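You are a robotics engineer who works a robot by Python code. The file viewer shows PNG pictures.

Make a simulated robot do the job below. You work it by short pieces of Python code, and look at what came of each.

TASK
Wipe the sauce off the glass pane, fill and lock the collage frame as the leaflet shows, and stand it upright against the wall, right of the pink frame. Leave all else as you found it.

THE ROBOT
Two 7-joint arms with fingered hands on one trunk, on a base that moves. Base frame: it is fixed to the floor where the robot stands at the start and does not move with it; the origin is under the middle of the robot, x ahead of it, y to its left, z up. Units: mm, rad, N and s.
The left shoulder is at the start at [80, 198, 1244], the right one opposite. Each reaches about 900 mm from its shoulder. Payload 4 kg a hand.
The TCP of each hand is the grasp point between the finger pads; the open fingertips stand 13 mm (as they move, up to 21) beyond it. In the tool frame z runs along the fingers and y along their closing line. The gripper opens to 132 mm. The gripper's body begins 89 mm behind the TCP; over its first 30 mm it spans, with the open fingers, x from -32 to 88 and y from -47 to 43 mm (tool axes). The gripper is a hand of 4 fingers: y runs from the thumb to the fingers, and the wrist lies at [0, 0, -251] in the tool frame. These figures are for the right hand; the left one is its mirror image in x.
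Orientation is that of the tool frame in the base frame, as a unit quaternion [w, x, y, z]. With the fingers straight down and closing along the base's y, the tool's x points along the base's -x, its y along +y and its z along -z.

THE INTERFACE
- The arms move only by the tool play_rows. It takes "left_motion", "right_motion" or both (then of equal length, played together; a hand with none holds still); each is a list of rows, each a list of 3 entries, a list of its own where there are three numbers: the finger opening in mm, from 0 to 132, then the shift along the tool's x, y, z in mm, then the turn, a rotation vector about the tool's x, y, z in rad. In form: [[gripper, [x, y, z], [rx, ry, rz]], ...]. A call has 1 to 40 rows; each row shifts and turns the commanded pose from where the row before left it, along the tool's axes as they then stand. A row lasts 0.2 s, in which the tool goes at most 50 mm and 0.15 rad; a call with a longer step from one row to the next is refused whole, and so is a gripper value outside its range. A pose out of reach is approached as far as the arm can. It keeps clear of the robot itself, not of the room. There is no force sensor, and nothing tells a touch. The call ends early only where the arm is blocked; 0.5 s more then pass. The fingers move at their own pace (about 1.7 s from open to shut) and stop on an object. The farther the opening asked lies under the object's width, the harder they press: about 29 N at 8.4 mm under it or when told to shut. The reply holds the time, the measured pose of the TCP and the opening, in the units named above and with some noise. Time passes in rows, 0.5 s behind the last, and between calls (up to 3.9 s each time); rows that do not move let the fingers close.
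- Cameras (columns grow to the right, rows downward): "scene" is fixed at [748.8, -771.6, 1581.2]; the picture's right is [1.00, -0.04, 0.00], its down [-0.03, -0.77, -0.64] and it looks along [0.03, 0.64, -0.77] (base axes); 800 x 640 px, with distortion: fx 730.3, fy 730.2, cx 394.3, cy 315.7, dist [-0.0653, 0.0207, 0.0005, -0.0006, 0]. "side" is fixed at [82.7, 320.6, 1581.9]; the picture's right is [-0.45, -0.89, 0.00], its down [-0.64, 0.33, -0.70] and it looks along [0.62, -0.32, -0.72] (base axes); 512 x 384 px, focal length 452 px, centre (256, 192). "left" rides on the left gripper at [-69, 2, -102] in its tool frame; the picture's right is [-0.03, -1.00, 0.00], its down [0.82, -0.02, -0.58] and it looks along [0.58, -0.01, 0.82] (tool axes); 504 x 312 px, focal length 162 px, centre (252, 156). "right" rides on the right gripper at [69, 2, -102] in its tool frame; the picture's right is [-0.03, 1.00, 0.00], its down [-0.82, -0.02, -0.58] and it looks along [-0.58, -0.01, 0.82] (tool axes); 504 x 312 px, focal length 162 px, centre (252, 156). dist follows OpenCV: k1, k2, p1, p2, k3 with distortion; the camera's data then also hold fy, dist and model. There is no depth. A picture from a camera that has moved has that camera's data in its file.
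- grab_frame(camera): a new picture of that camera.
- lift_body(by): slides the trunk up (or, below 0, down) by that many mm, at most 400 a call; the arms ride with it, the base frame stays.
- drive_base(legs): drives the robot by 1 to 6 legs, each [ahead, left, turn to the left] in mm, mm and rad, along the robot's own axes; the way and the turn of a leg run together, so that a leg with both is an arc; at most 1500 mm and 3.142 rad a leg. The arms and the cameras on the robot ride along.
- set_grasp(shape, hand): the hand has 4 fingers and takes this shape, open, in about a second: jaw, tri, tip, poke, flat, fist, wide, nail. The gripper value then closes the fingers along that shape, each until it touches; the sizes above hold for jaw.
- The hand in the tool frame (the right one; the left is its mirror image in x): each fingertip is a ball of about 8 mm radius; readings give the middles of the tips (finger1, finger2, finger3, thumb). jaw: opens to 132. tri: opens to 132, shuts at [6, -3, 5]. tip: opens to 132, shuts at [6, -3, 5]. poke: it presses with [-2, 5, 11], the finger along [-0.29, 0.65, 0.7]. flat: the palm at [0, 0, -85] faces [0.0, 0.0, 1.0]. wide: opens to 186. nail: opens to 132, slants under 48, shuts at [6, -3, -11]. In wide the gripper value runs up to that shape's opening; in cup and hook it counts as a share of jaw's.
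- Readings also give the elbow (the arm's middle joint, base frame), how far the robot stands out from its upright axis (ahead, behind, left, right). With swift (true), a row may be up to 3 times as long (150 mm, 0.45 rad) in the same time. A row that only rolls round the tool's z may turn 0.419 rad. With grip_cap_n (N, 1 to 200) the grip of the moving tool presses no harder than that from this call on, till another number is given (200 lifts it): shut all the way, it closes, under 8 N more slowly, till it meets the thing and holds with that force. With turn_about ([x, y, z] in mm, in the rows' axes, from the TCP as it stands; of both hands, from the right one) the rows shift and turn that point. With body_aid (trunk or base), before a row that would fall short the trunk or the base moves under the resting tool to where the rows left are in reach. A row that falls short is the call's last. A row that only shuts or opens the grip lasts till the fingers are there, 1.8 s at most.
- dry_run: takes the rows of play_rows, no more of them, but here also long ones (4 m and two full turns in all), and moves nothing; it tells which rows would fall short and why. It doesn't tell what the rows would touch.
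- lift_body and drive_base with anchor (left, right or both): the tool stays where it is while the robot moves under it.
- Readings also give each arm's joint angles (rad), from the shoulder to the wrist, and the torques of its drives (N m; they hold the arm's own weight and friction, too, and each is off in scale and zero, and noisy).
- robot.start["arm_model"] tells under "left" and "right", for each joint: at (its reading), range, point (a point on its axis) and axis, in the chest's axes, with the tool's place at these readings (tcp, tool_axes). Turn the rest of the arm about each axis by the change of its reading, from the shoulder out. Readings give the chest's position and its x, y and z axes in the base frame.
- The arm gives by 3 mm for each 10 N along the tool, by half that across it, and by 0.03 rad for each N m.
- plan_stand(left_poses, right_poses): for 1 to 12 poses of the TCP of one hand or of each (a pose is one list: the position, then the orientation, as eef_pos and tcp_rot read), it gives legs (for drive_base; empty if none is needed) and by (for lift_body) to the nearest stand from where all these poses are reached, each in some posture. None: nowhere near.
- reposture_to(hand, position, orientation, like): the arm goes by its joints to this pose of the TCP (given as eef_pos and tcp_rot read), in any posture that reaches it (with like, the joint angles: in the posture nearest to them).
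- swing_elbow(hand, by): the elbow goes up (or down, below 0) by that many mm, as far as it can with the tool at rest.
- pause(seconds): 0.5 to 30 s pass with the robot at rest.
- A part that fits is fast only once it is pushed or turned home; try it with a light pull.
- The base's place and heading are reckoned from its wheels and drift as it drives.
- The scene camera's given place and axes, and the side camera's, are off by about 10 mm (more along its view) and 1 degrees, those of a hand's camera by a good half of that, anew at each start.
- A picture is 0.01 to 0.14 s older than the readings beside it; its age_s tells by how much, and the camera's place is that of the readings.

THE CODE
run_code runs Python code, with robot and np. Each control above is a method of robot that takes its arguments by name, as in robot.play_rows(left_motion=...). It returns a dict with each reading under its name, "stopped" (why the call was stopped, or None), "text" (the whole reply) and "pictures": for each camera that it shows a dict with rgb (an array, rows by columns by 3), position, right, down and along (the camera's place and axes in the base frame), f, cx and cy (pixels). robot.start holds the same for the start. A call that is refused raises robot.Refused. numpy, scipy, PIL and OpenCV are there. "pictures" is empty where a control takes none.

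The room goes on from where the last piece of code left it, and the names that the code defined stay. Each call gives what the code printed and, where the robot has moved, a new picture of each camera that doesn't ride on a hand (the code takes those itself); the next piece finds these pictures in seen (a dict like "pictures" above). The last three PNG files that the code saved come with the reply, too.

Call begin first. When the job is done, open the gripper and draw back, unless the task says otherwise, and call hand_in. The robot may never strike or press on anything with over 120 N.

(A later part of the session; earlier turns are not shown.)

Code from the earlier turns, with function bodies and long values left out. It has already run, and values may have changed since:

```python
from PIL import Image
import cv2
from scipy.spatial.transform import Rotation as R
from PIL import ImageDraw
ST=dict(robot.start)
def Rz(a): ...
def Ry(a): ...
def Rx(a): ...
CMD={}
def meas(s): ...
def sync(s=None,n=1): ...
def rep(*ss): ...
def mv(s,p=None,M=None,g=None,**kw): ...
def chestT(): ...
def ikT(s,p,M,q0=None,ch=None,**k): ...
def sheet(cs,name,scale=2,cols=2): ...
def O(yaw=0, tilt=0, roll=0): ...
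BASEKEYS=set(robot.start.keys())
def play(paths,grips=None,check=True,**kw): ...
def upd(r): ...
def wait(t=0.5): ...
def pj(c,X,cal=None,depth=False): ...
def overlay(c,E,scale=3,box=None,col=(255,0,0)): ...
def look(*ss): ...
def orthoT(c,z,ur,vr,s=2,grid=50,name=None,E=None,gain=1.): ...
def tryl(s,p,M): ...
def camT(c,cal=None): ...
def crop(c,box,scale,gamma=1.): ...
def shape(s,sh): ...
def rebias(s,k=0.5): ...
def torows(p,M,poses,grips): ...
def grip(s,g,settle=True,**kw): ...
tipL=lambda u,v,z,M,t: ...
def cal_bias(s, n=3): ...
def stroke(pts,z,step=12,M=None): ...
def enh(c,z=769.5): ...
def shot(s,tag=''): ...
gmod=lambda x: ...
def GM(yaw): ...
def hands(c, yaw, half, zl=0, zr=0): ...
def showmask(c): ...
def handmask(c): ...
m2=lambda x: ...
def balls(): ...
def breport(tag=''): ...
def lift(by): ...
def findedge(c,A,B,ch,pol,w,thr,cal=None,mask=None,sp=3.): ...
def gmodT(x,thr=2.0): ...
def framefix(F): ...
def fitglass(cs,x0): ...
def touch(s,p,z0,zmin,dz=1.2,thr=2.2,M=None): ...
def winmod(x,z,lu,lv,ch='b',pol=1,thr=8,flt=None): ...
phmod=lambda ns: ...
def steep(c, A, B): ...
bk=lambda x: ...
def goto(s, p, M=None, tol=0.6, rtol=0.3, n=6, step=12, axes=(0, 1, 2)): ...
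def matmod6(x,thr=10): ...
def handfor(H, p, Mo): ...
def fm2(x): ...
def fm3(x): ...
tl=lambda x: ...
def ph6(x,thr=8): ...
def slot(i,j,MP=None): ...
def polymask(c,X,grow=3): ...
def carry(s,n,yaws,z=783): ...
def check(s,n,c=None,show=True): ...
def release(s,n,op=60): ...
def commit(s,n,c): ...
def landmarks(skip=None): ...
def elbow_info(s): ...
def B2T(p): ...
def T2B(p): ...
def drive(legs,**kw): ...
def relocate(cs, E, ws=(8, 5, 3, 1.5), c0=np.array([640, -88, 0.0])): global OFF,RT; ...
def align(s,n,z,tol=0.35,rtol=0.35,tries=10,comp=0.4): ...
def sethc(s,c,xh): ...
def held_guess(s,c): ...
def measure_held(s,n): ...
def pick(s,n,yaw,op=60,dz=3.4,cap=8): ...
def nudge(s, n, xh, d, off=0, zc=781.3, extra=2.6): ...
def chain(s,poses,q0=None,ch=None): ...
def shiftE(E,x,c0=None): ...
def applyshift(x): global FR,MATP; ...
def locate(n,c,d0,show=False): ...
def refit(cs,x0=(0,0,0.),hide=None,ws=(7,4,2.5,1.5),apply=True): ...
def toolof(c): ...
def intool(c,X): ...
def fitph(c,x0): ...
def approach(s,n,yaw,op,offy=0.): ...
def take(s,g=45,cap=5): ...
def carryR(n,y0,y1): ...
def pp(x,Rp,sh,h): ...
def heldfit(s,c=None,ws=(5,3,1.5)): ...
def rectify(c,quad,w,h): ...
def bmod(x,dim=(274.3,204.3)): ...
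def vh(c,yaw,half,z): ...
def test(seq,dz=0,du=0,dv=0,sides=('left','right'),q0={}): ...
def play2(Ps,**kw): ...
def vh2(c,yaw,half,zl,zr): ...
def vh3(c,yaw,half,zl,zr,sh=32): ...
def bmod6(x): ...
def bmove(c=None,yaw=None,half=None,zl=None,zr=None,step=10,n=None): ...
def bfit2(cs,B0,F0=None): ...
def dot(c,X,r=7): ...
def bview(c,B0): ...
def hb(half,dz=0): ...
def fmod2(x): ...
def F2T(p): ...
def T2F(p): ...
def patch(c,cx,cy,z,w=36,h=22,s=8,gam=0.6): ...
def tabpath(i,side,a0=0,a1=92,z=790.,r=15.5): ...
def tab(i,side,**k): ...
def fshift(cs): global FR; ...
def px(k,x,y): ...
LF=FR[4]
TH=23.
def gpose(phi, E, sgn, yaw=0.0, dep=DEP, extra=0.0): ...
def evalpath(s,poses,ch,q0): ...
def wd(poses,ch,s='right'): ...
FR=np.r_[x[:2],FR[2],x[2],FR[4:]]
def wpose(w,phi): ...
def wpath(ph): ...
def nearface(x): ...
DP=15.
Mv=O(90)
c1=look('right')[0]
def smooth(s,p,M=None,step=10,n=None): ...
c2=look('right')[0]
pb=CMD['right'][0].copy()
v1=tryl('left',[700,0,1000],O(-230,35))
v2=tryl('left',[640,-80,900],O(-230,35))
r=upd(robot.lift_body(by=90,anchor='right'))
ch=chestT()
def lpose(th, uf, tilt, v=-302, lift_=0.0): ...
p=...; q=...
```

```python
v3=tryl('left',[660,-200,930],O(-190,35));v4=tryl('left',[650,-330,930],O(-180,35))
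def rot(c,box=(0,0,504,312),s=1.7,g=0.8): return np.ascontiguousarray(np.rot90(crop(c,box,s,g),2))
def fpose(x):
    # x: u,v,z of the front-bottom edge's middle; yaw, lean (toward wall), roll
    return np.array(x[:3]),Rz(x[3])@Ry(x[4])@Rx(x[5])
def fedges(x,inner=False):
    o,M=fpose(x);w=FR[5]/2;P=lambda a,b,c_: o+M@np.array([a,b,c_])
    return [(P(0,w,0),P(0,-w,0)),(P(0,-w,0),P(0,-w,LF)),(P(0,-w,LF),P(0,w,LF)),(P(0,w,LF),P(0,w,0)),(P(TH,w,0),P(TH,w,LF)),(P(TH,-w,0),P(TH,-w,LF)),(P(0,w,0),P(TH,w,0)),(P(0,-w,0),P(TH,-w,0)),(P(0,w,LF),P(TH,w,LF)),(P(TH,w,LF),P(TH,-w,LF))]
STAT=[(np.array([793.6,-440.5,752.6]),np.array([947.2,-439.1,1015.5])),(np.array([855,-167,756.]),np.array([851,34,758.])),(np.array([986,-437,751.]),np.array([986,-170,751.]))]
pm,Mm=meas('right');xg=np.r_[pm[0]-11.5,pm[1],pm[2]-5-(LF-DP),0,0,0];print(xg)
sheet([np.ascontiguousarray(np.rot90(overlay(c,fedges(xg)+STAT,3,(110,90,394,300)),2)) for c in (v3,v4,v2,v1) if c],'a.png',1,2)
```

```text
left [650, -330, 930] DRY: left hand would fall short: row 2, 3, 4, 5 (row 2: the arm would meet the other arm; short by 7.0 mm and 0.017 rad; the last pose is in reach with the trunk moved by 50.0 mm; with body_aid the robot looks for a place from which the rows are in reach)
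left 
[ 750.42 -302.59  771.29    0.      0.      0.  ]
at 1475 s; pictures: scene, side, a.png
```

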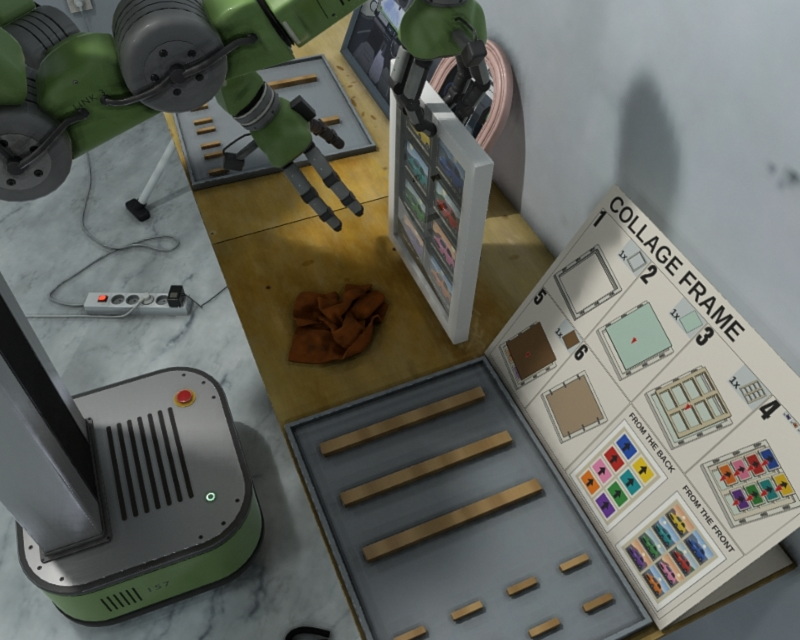

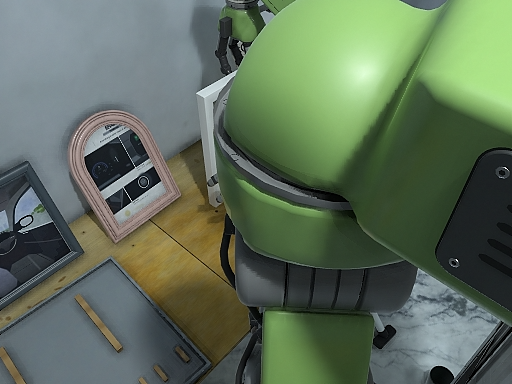

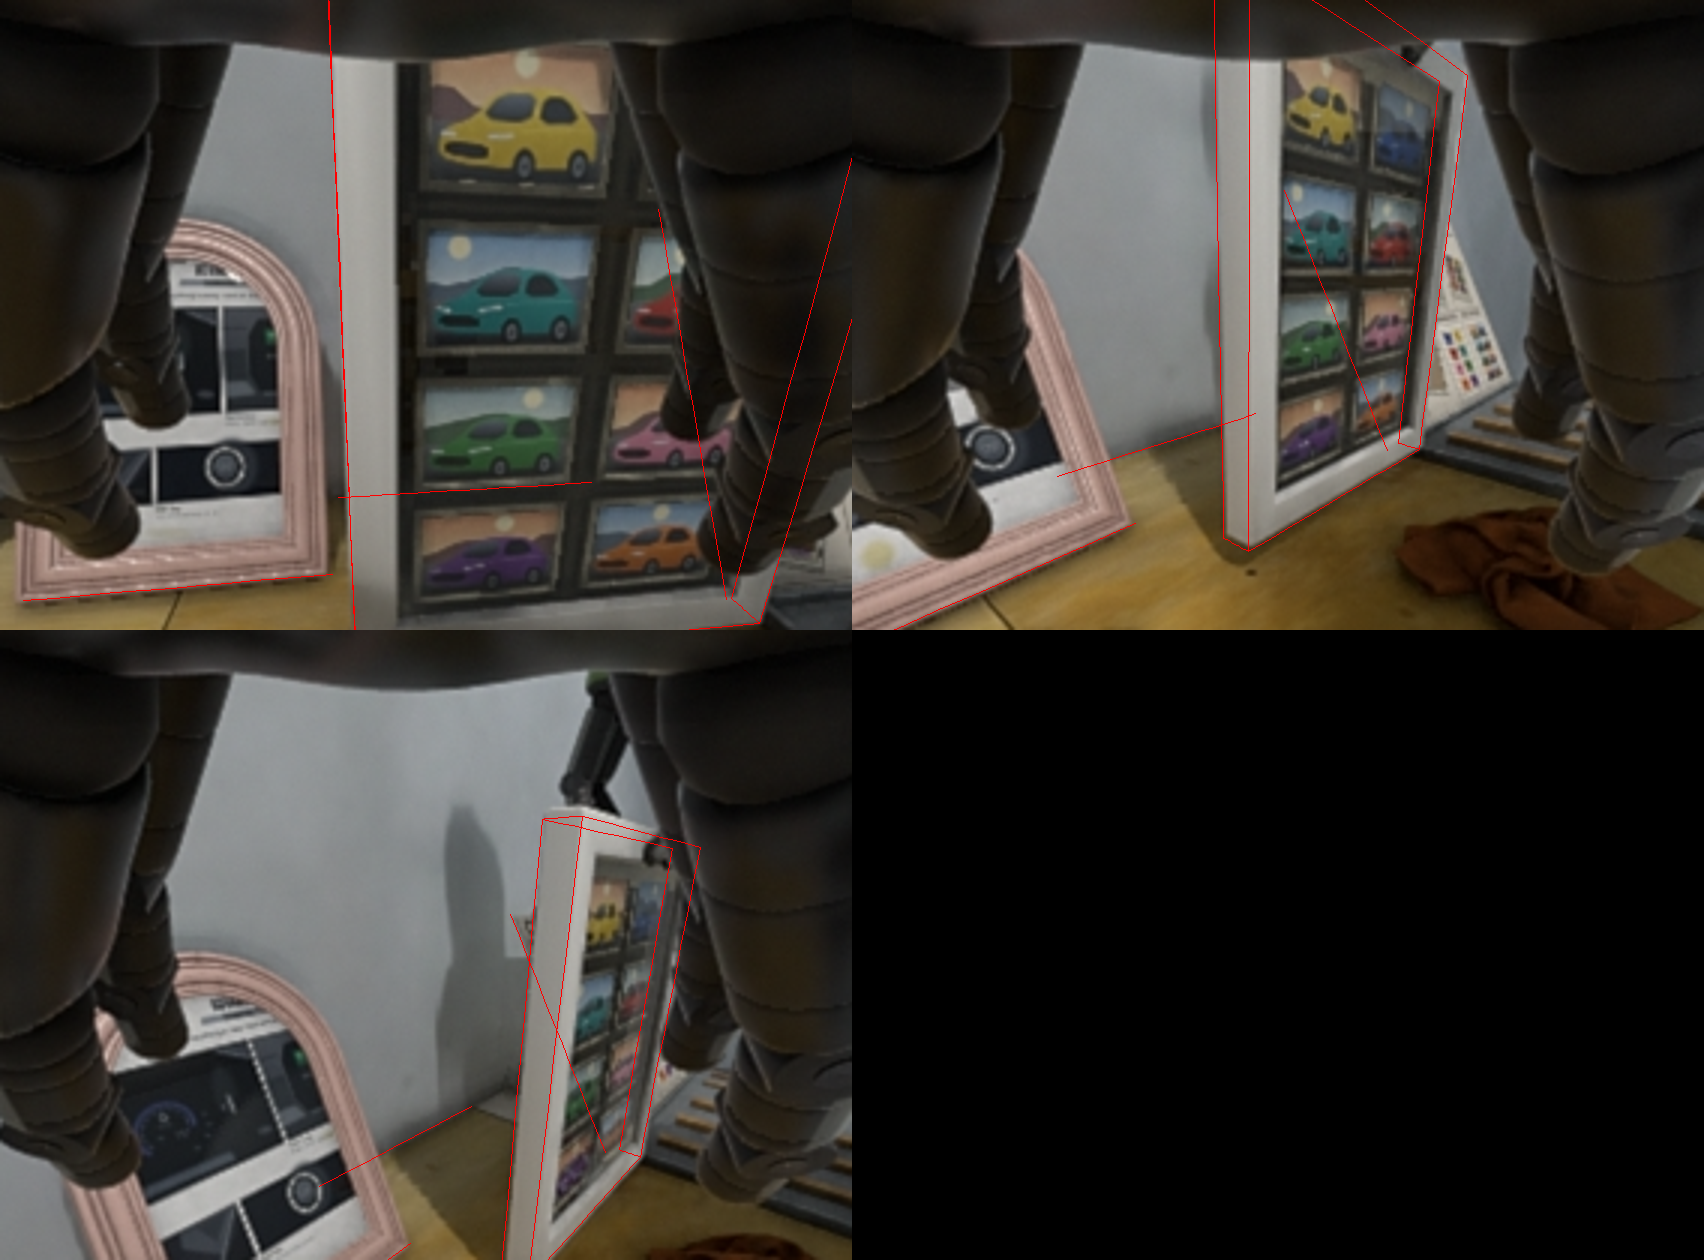

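```python
mv('left',[660,-40,980],O(-215,30),step=25);mv('left',[740,0,1080],O(-260,35),step=25)
v5=tryl('left',[790,-30,1110],O(-270,45));rep()
def side(c,v,ur,zr,s=4,grid=10,gam=0.7,E=None):
    us=ur[1]-(np.arange(int((ur[1]-ur[0])*s))+.5)/s;zs=zr[1]-(np.arange(int((zr[1]-zr[0])*s))+.5)/s;U,Z=np.meshgrid(us,zs)
    uv,dz=pj(c,np.stack([U,np.full_like(U,v),Z],-1).reshape(-1,3),depth=True);uv[dz<5]=-10
    im=cv2.remap(c['rgb'],uv[:,0].reshape(U.shape).astype(np.float32),uv[:,1].reshape(U.shape).astype(np.float32),cv2.INTER_CUBIC)
    I=Image.fromarray((255*(im/255.)**gam).astype(np.uint8));d=ImageDraw.Draw(I,'RGBA')
    for u in np.arange(np.ceil(ur[0]/grid)*grid,ur[1],grid): d.line([((ur[1]-u)*s,0),((ur[1]-u)*s,I.height)],fill=(0,255,255,70));d.text(((ur[1]-u)*s+2,2),str(int(u)),fill=(255,0,0,255))
    for z in np.arange(np.ceil(zr[0]/grid)*grid,zr[1],grid): d.line([(0,(zr[1]-z)*s),(I.width,(zr[1]-z)*s)],fill=(0,255,255,70));d.text((2,(zr[1]-z)*s+1),str(int(z)),fill=(255,0,0,255))
    return np.array(I)
print(camT(v5)[0],meas('right')[0])
sheet([rot(v5),side(v5,-278,(680,850),(1030,1240))],'a.png',1,2)
```

```text
left p [ 789.82  -30.51 1108.6 ] err [-0.18 -0.51 -1.4 ] rerr [0.11 0.14 0.02] open 131.7 q [ 0.1   0.23  1.25  0.54  1.86 -2.52 -1.87]
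right p [ 762.08 -301.58 1073.1 ] err [-1.03  0.69  0.2 ] rerr [-0. -0.  0.] open 19.3 q [ 0.01  0.13  1.56  0.35  1.93  2.77 -1.23]
[ 788.35   87.33 1134.69] [ 762.08 -301.58 1073.1 ]
at 1481 s; pictures: scene, side, a.png
```

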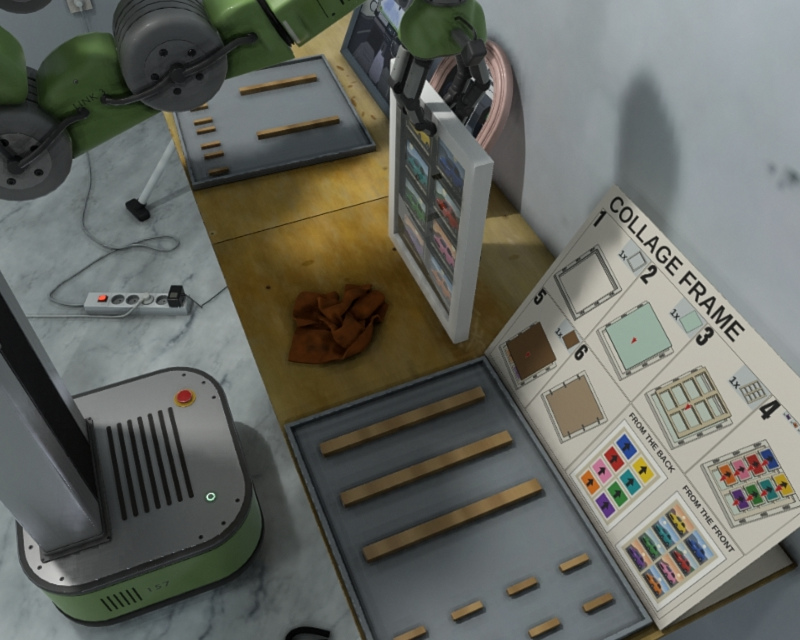

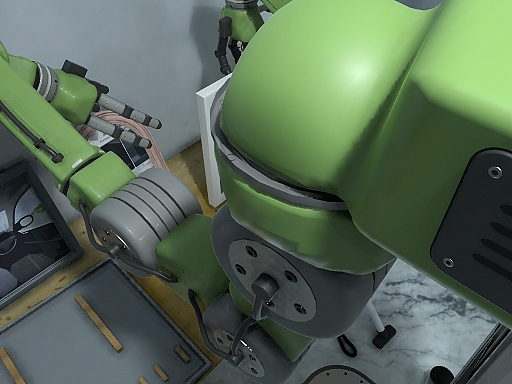

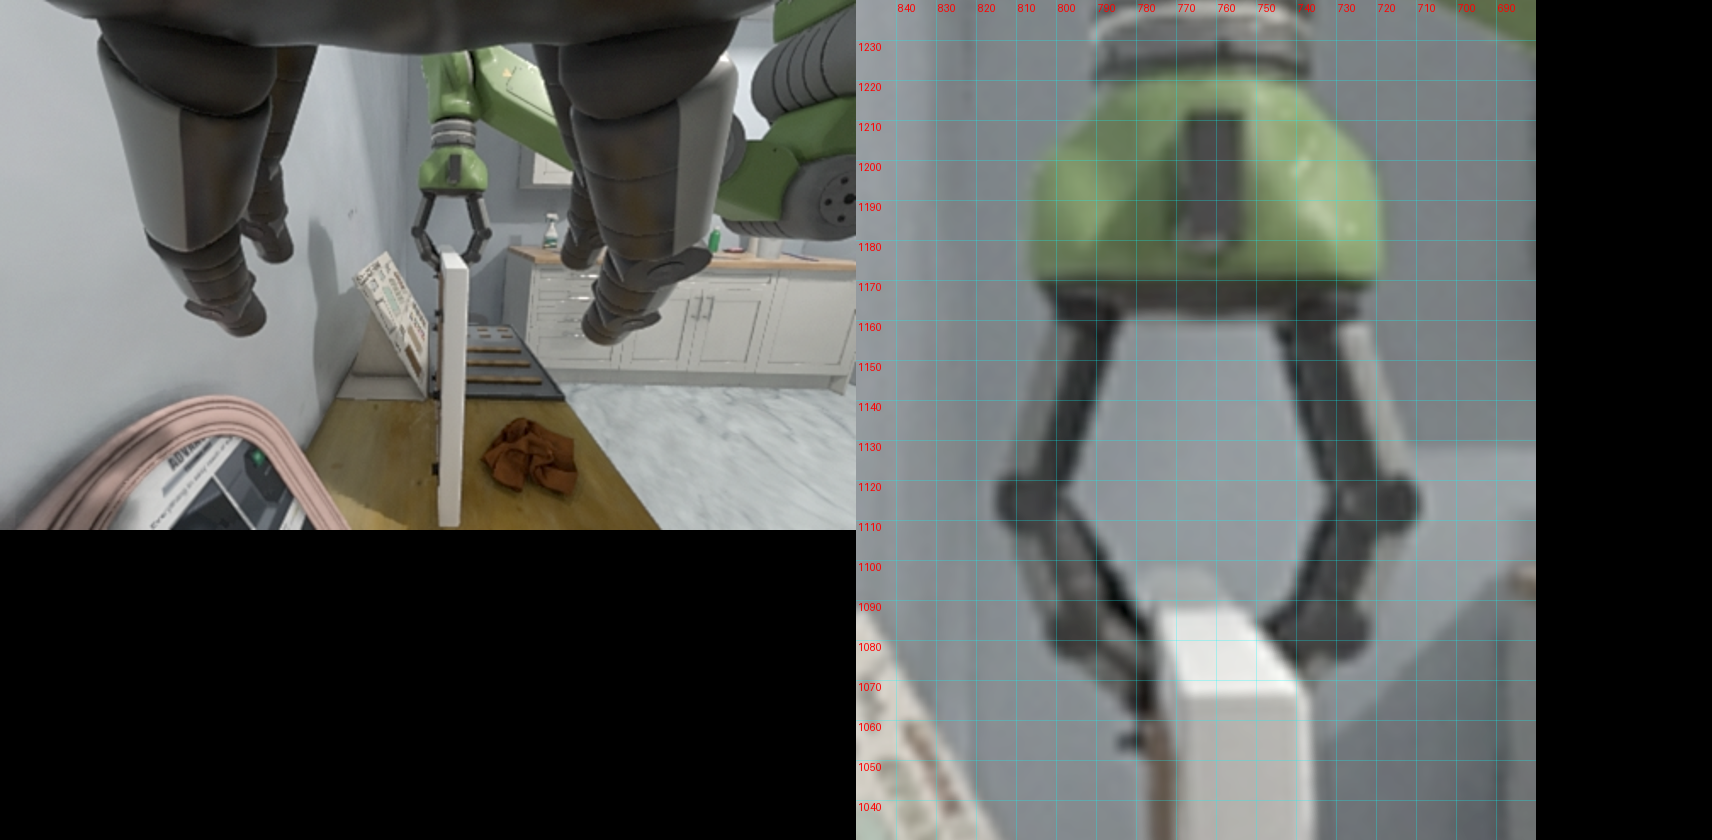

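```python
mv('left',[835,-30,1110],O(-270,45),step=15)
smooth('right',[830,-302.5,1066],Mv,step=8);rep('right');ca=look('left')[0];sa=shot('scene')
smooth('right',[872,-302.5,1064],Mv,step=6);rep('right');cb=look('left')[0];sb=shot('scene')
pm,Mm=meas('right');xg=np.r_[pm[0]-11.5,pm[1],pm[2]-5-(LF-DP),0,0,0]
sheet([np.ascontiguousarray(np.rot90(overlay(cb,fedges(xg)+STAT,3,(110,0,394,300)),2)),orthoT(cb,751,(820,1010),(-460,-140),s=2.6,grid=20,gain=1.4)],'a.png',1,2)
```

```text
right p [ 828.73 -301.38 1066.4 ] err [-1.27  1.12  0.4 ] rerr [0.09 0.07 0.02] open 19.3 q [ 0.01  0.48  1.14  0.36  2.07  2.61 -1.09]
right p [ 871.2  -300.72 1065.  ] err [-0.8   1.78  1.  ] rerr [ 0.07 -0.09  0.18] open 19.3 q [ 0.    0.74  0.82  0.37  2.17  2.49 -0.99]
at 1488 s; pictures: scene, side, a.png
```

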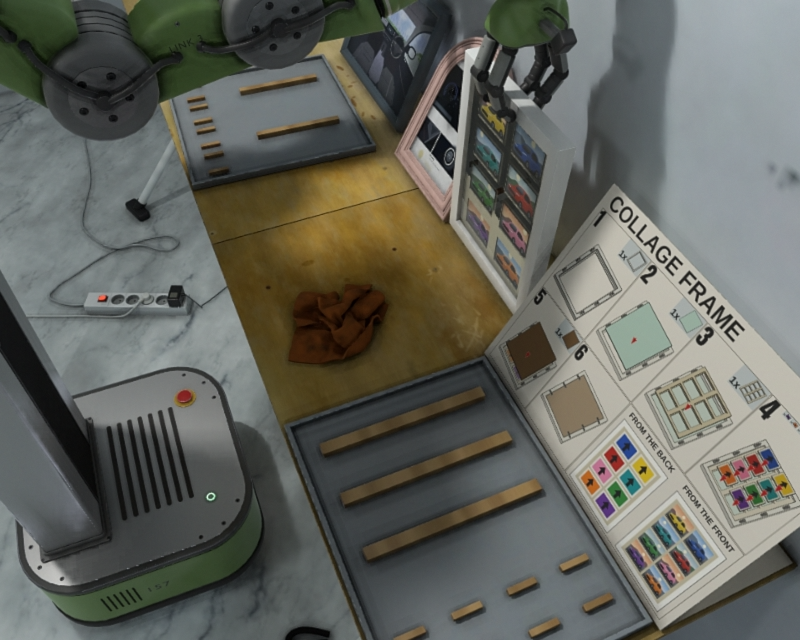

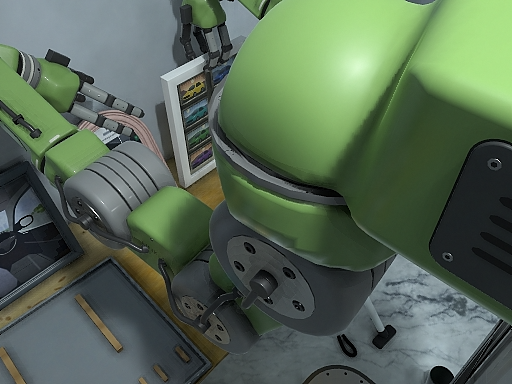

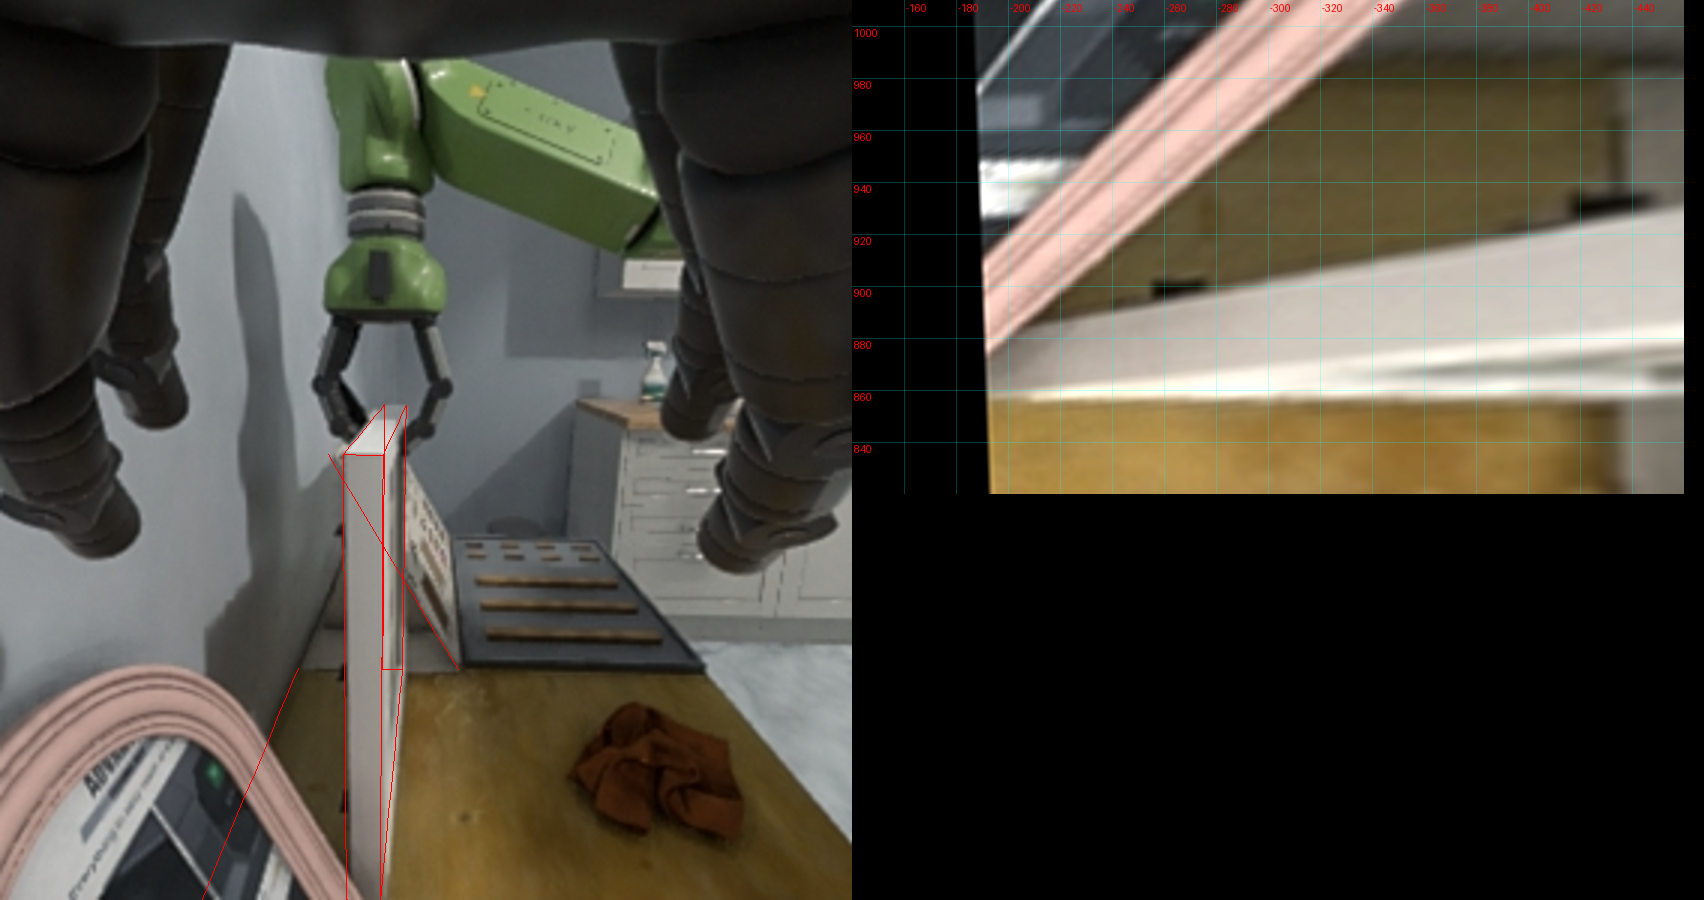

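```python
smooth('right',[902.5,-303.3,1059],Mv,step=5);rep('right');t0_=np.array(ST['right_joint torques']);print(t0_)
for z in np.arange(1057,1042,-1.3):
    mv('right',[902.5,-303.3,z],Mv);pm=meas('right')[0];tq=np.array(ST['right_joint torques']);print(round(z,1),pm,tq[1:4],tq[4:])
    if t0_[1]+t0_[2]-tq[1]-tq[2]>9 and pm[2]-z>1.5: break
cb=look('left')[0];cr_=look('right')[0]
pm,Mm=meas('right');xg=np.r_[pm[0]-11.5,pm[1],751,0,0,0]
sheet([np.ascontiguousarray(np.rot90(overlay(cb,fedges(xg)+STAT,3,(110,0,394,300)),2)),crop(cr_,(120,40,400,260),3)],'a.png',1,2)
```

```text
right p [ 902.2  -302.06 1058.  ] err [-0.3   1.24 -1.  ] rerr [0.09 0.07 0.18] open 19.3 q [ 0.01  0.96  0.53  0.36  2.27  2.35 -0.89]
[-0.5  26.59 18.47 10.6   0.29  0.16  0.21]
1057.0 [ 903.18 -301.99 1057.1 ] [26.53 18.57 10.56] [0.2  0.13 0.19]
1055.7 [ 901.92 -301.96 1056.1 ] [26.43 18.33 10.21] [0.21 0.16 0.17]
1054.4 [ 901.7  -301.99 1055.7 ] [26.07 18.23 10.34] [0.17 0.24 0.15]
1053.1 [ 902.18 -302.7  1053.4 ] [25.98 18.93 10.57] [0.25 0.11 0.19]
1051.8 [ 901.35 -302.93 1052.3 ] [26.1  18.49 10.59] [0.25 0.11 0.2 ]
1050.5 [ 901.2  -302.76 1050.1 ] [26.56 18.86 10.65] [0.27 0.13 0.19]
1049.2 [ 901.23 -302.99 1050.2 ] [26.16 18.52 10.44] [0.22 0.13 0.18]
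1047.9 [ 903.28 -303.2  1049.3 ] [24.61 16.95  9.09] [0.08 0.02 0.18]
1046.6 [ 902.96 -303.19 1049.2 ] [23.11 15.96  8.94] [0.12 0.23 0.13]
1045.3 [ 902.93 -303.28 1049.1 ] [22.04 14.9   7.76] [0.14 0.   0.2 ]
1044.0 [ 903.06 -303.22 1049.  ] [19.18 12.79  7.13] [0.26 0.02 0.21]
at 1497 s; pictures: scene, side, a.png
```

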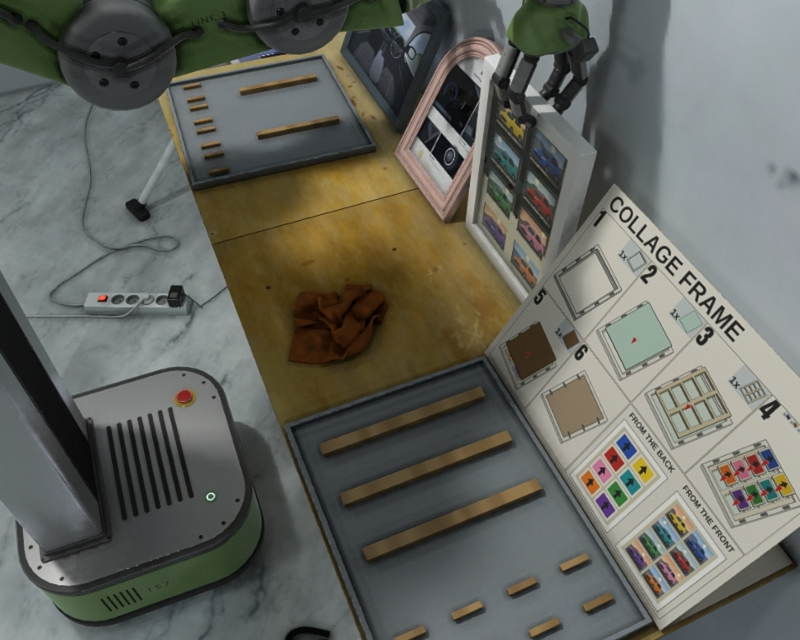

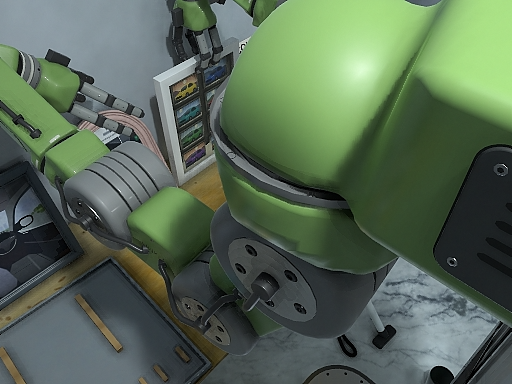

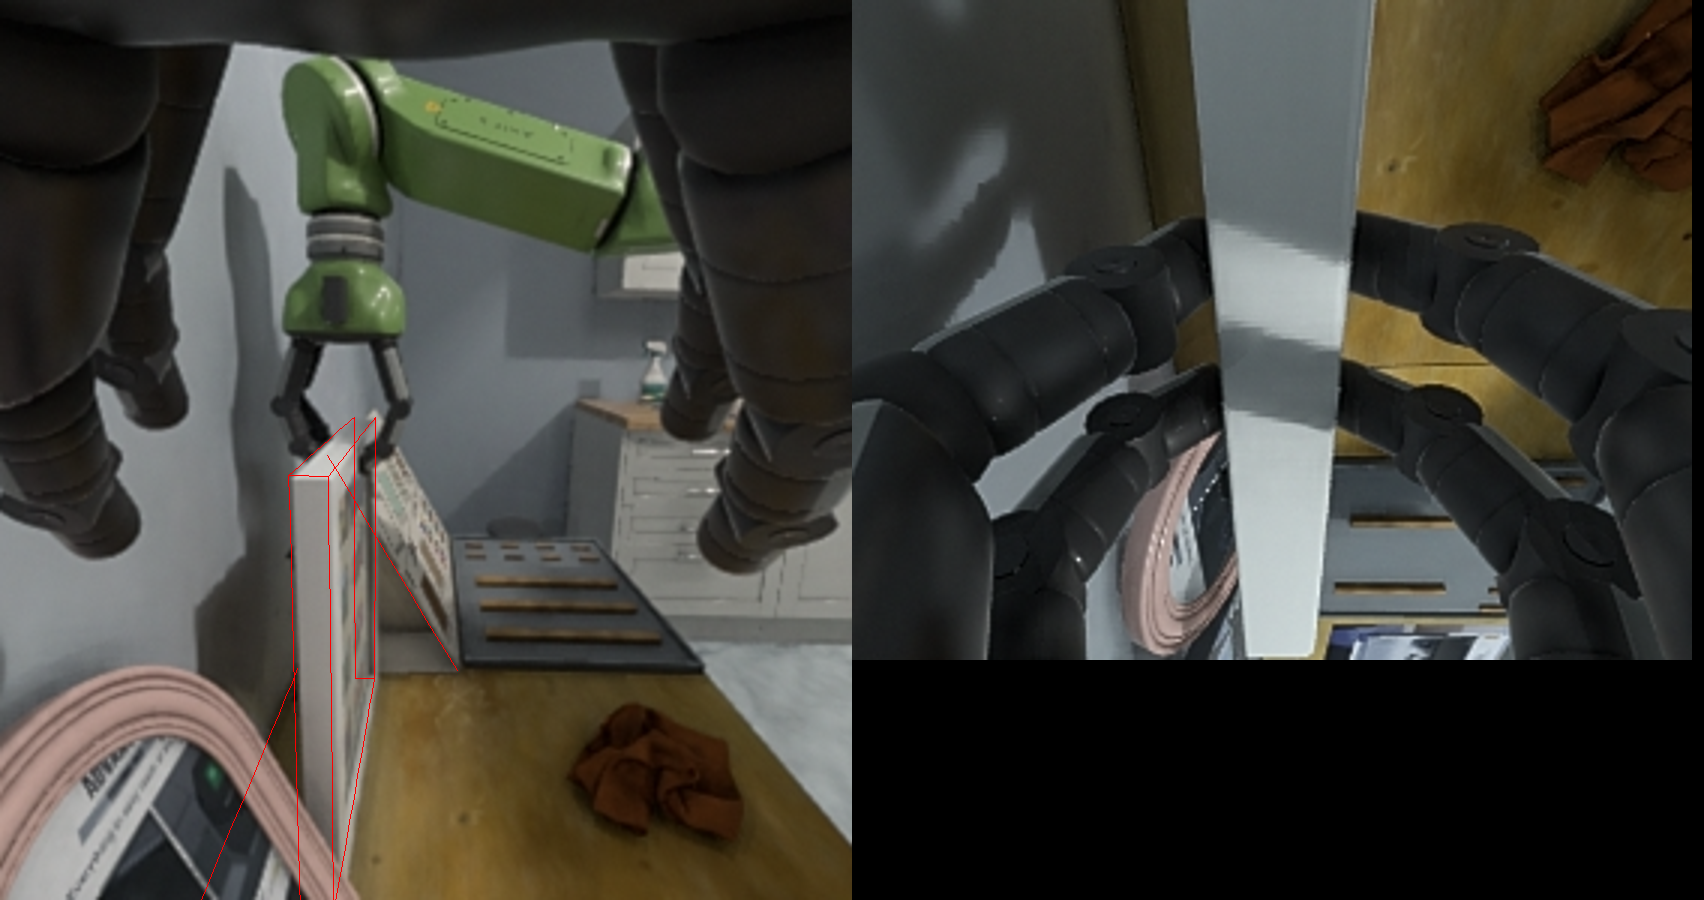

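```python
sync('right');pm=CMD['right'][0];UF=pm[0]+11.5;Z0=pm[2]-5+DP-LF;VV=pm[1];print(UF,Z0,VV)
def bpose(B,al,op):
    M=Ry(-al)@O(90);return np.array([B[0],VV,B[1]])-M@np.array([0,-(op/2+8),5.]),M
def Bat(u,r): return np.array([u,Z0+np.sqrt(r*r-(u-UF)**2)])
print(grip('right',30));rep('right')
B0=np.array([pm[0]+23,pm[2]-5]);r0=np.hypot(B0[0]-UF,B0[1]-Z0)
path=[bpose(Bat(B0[0]+(955-B0[0])*f,r0+(301-r0)*min(1,2*f)),13*min(1,1.3*f),30) for f in (1-np.cos(np.pi*np.arange(1,25)/24))/2]
play({'right':path});rep('right');cb=look('left')[0];cr_=look('right')[0]
def leanx(th): 
    t=np.radians(th);return np.r_[UF-TH*np.cos(t),VV,751+TH*np.sin(t),0,th,0]
sheet([np.ascontiguousarray(np.rot90(overlay(cb,fedges(leanx(6.2))+STAT,3,(150,0,434,300)),2)),crop(cr_,(120,40,400,260),3)],'a.png',1,2)
```

```text
914.4012038352431 748.1897802540666 -303.0616766546209
27.9
right p [ 902.2  -303.23 1044.4 ] err [-0.7  -0.17 -4.5 ] rerr [ 0.03  0.16 -0.32] open 27.9 q [ 0.01  0.95  0.5   0.39  2.29  2.32 -0.87]
right p [ 930.06 -302.38 1041.7 ] err [-1.4   0.68 -4.44] rerr [ 0.02  0.23 -0.34] open 30.6 q [ 0.01  0.77  0.55  0.63  2.4   2.14 -0.75]
at 1506 s; pictures: scene, side, a.png
```

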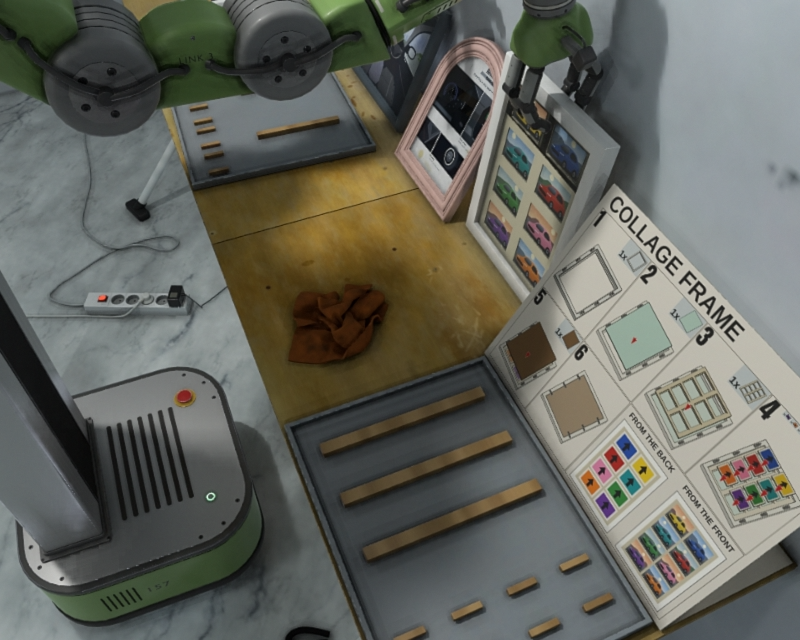

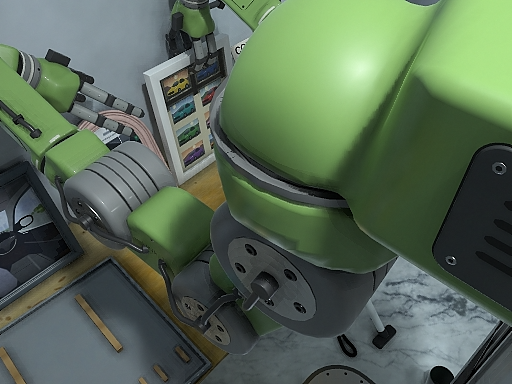

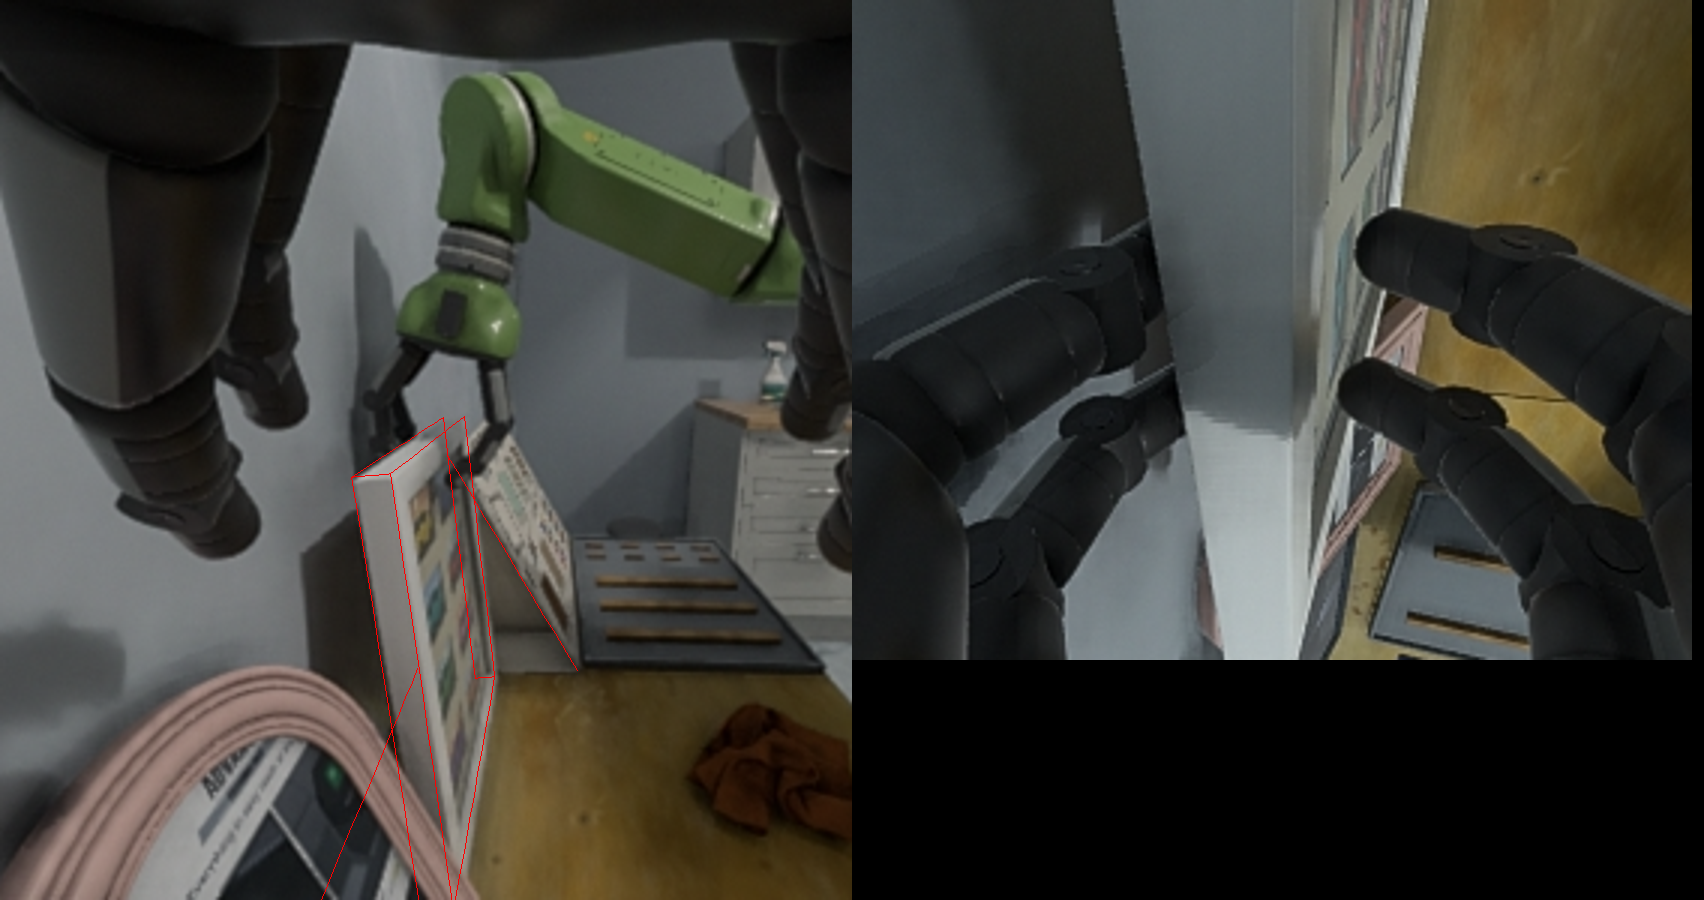

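```python
sync('right');pm,Mm=CMD['right'];B1_=(pm+Mm@np.array([0,-23,5.]))[[0,2]];r1=np.hypot(B1_[0]-UF,B1_[1]-Z0);print(B1_,r1)
fs=(1-np.cos(np.pi*np.arange(1,21)/20))/2
ops=[30+8*f for f in fs]
play({'right':[bpose(Bat(B1_[0]+(965-B1_[0])*f,r1+(302-r1)*f),13+15*min(1,1.25*f),o) for f,o in zip(fs,ops)]},{'right':ops});rep('right');print(ST['right_fingertips'],ST['right_joint torques'])
cb=look('left')[0];cr_=look('right')[0]
sheet([np.ascontiguousarray(np.rot90(overlay(cb,fedges(leanx(8.2))+STAT,5,(260,60,400,220)),2)),crop(cr_,(60,20,400,280),2.8,0.7)],'a.png',1,2)
```

```text
[ 953.66 1041.91] 296.33125572165784
right p [ 939.08 -303.62 1036.8 ] err [ 0.26 -0.56 -0.86] rerr [-0.28  0.14  0.14] open 37.8 q [ 0.01  0.5   0.62  0.95  2.52  1.92 -0.64]
[[18.3, 27.1, 5.2], [-18.4, 26.8, 5.0], [-18.3, -27.0, 4.5], [18.4, -28.1, 5.5]] [-0.76, 17.14, 14.16, 7.72, 0.17, -0.12, 0.15]
at 1511 s; pictures: scene, side, a.png
```

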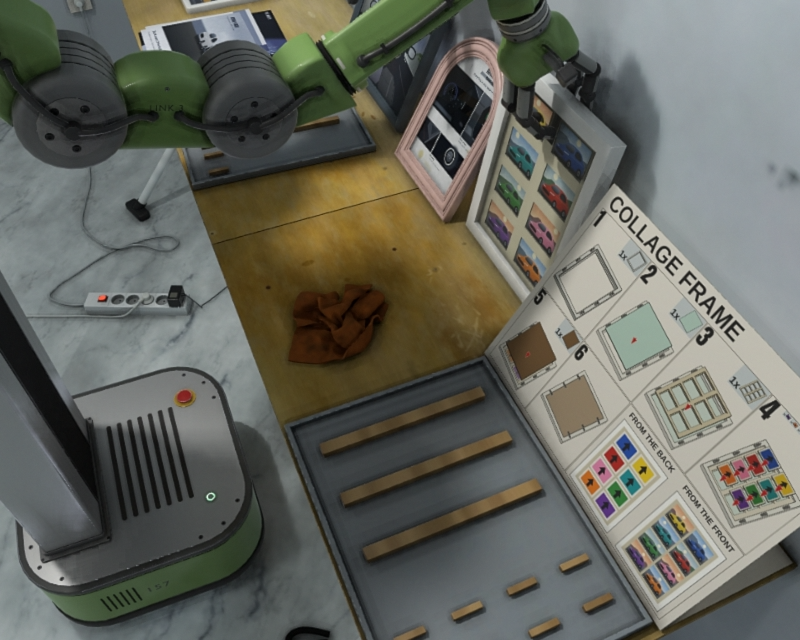

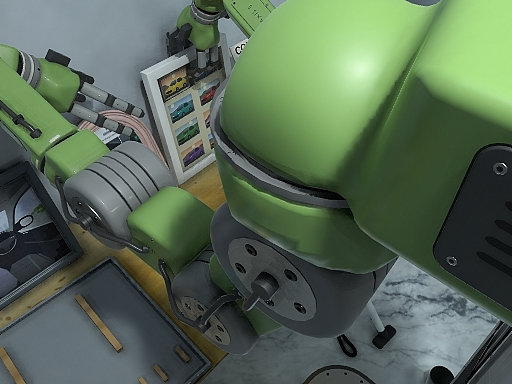

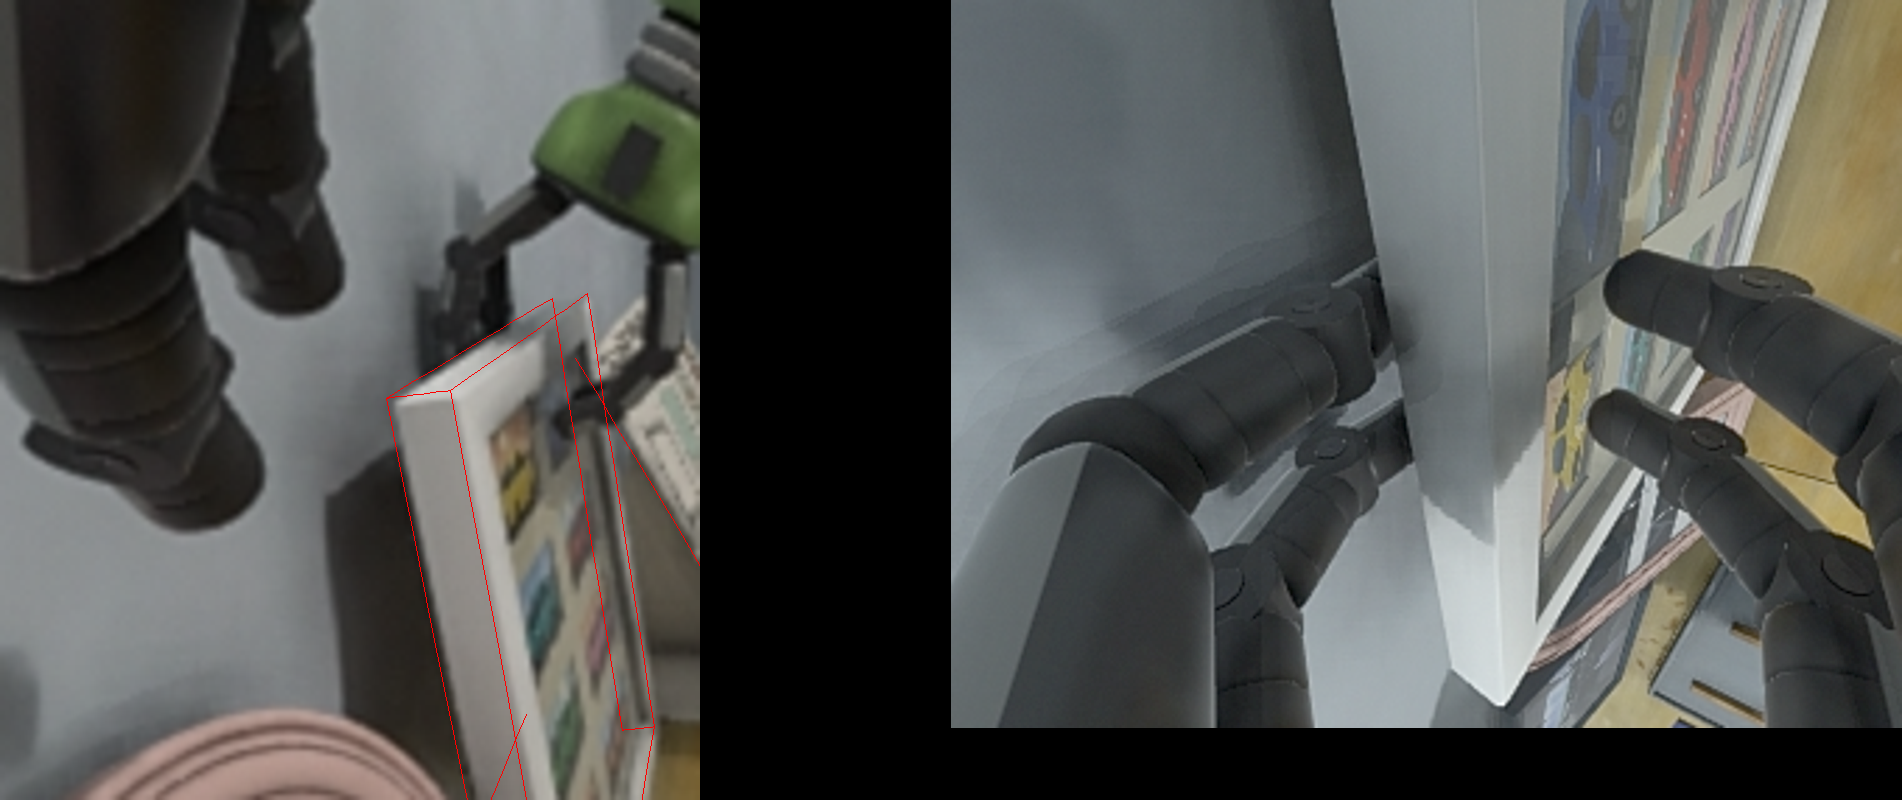

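```python
rs=np.r_[303,304.5,306,307.5,np.arange(309,324,0.7),325,327,330]
path=[bpose(Bat(np.interp(r,[302,311,318,330],[965,968,969.5,968]),r),np.interp(r,[302,311,316],[28,32,35]),38) for r in rs]
play({'right':path});rep('right');wait(1.0);cb=look('left')[0];cr_=look('right')[0]
sheet([np.ascontiguousarray(np.rot90(overlay(cb,fedges(leanx(13.3))+STAT,5,(260,60,400,220)),2)),crop(cr_,(60,20,400,280),2.8,0.7)],'a.png',1,2)
```

```text
right p [ 943.12 -302.43 1062.2 ] err [ 0.11  0.63 -0.22] rerr [-0.26  0.02  0.14] open 37.0 q [ 0.01  0.42  0.66  1.06  2.56  1.85 -0.61]
at 1519 s; pictures: scene, side, a.png
```

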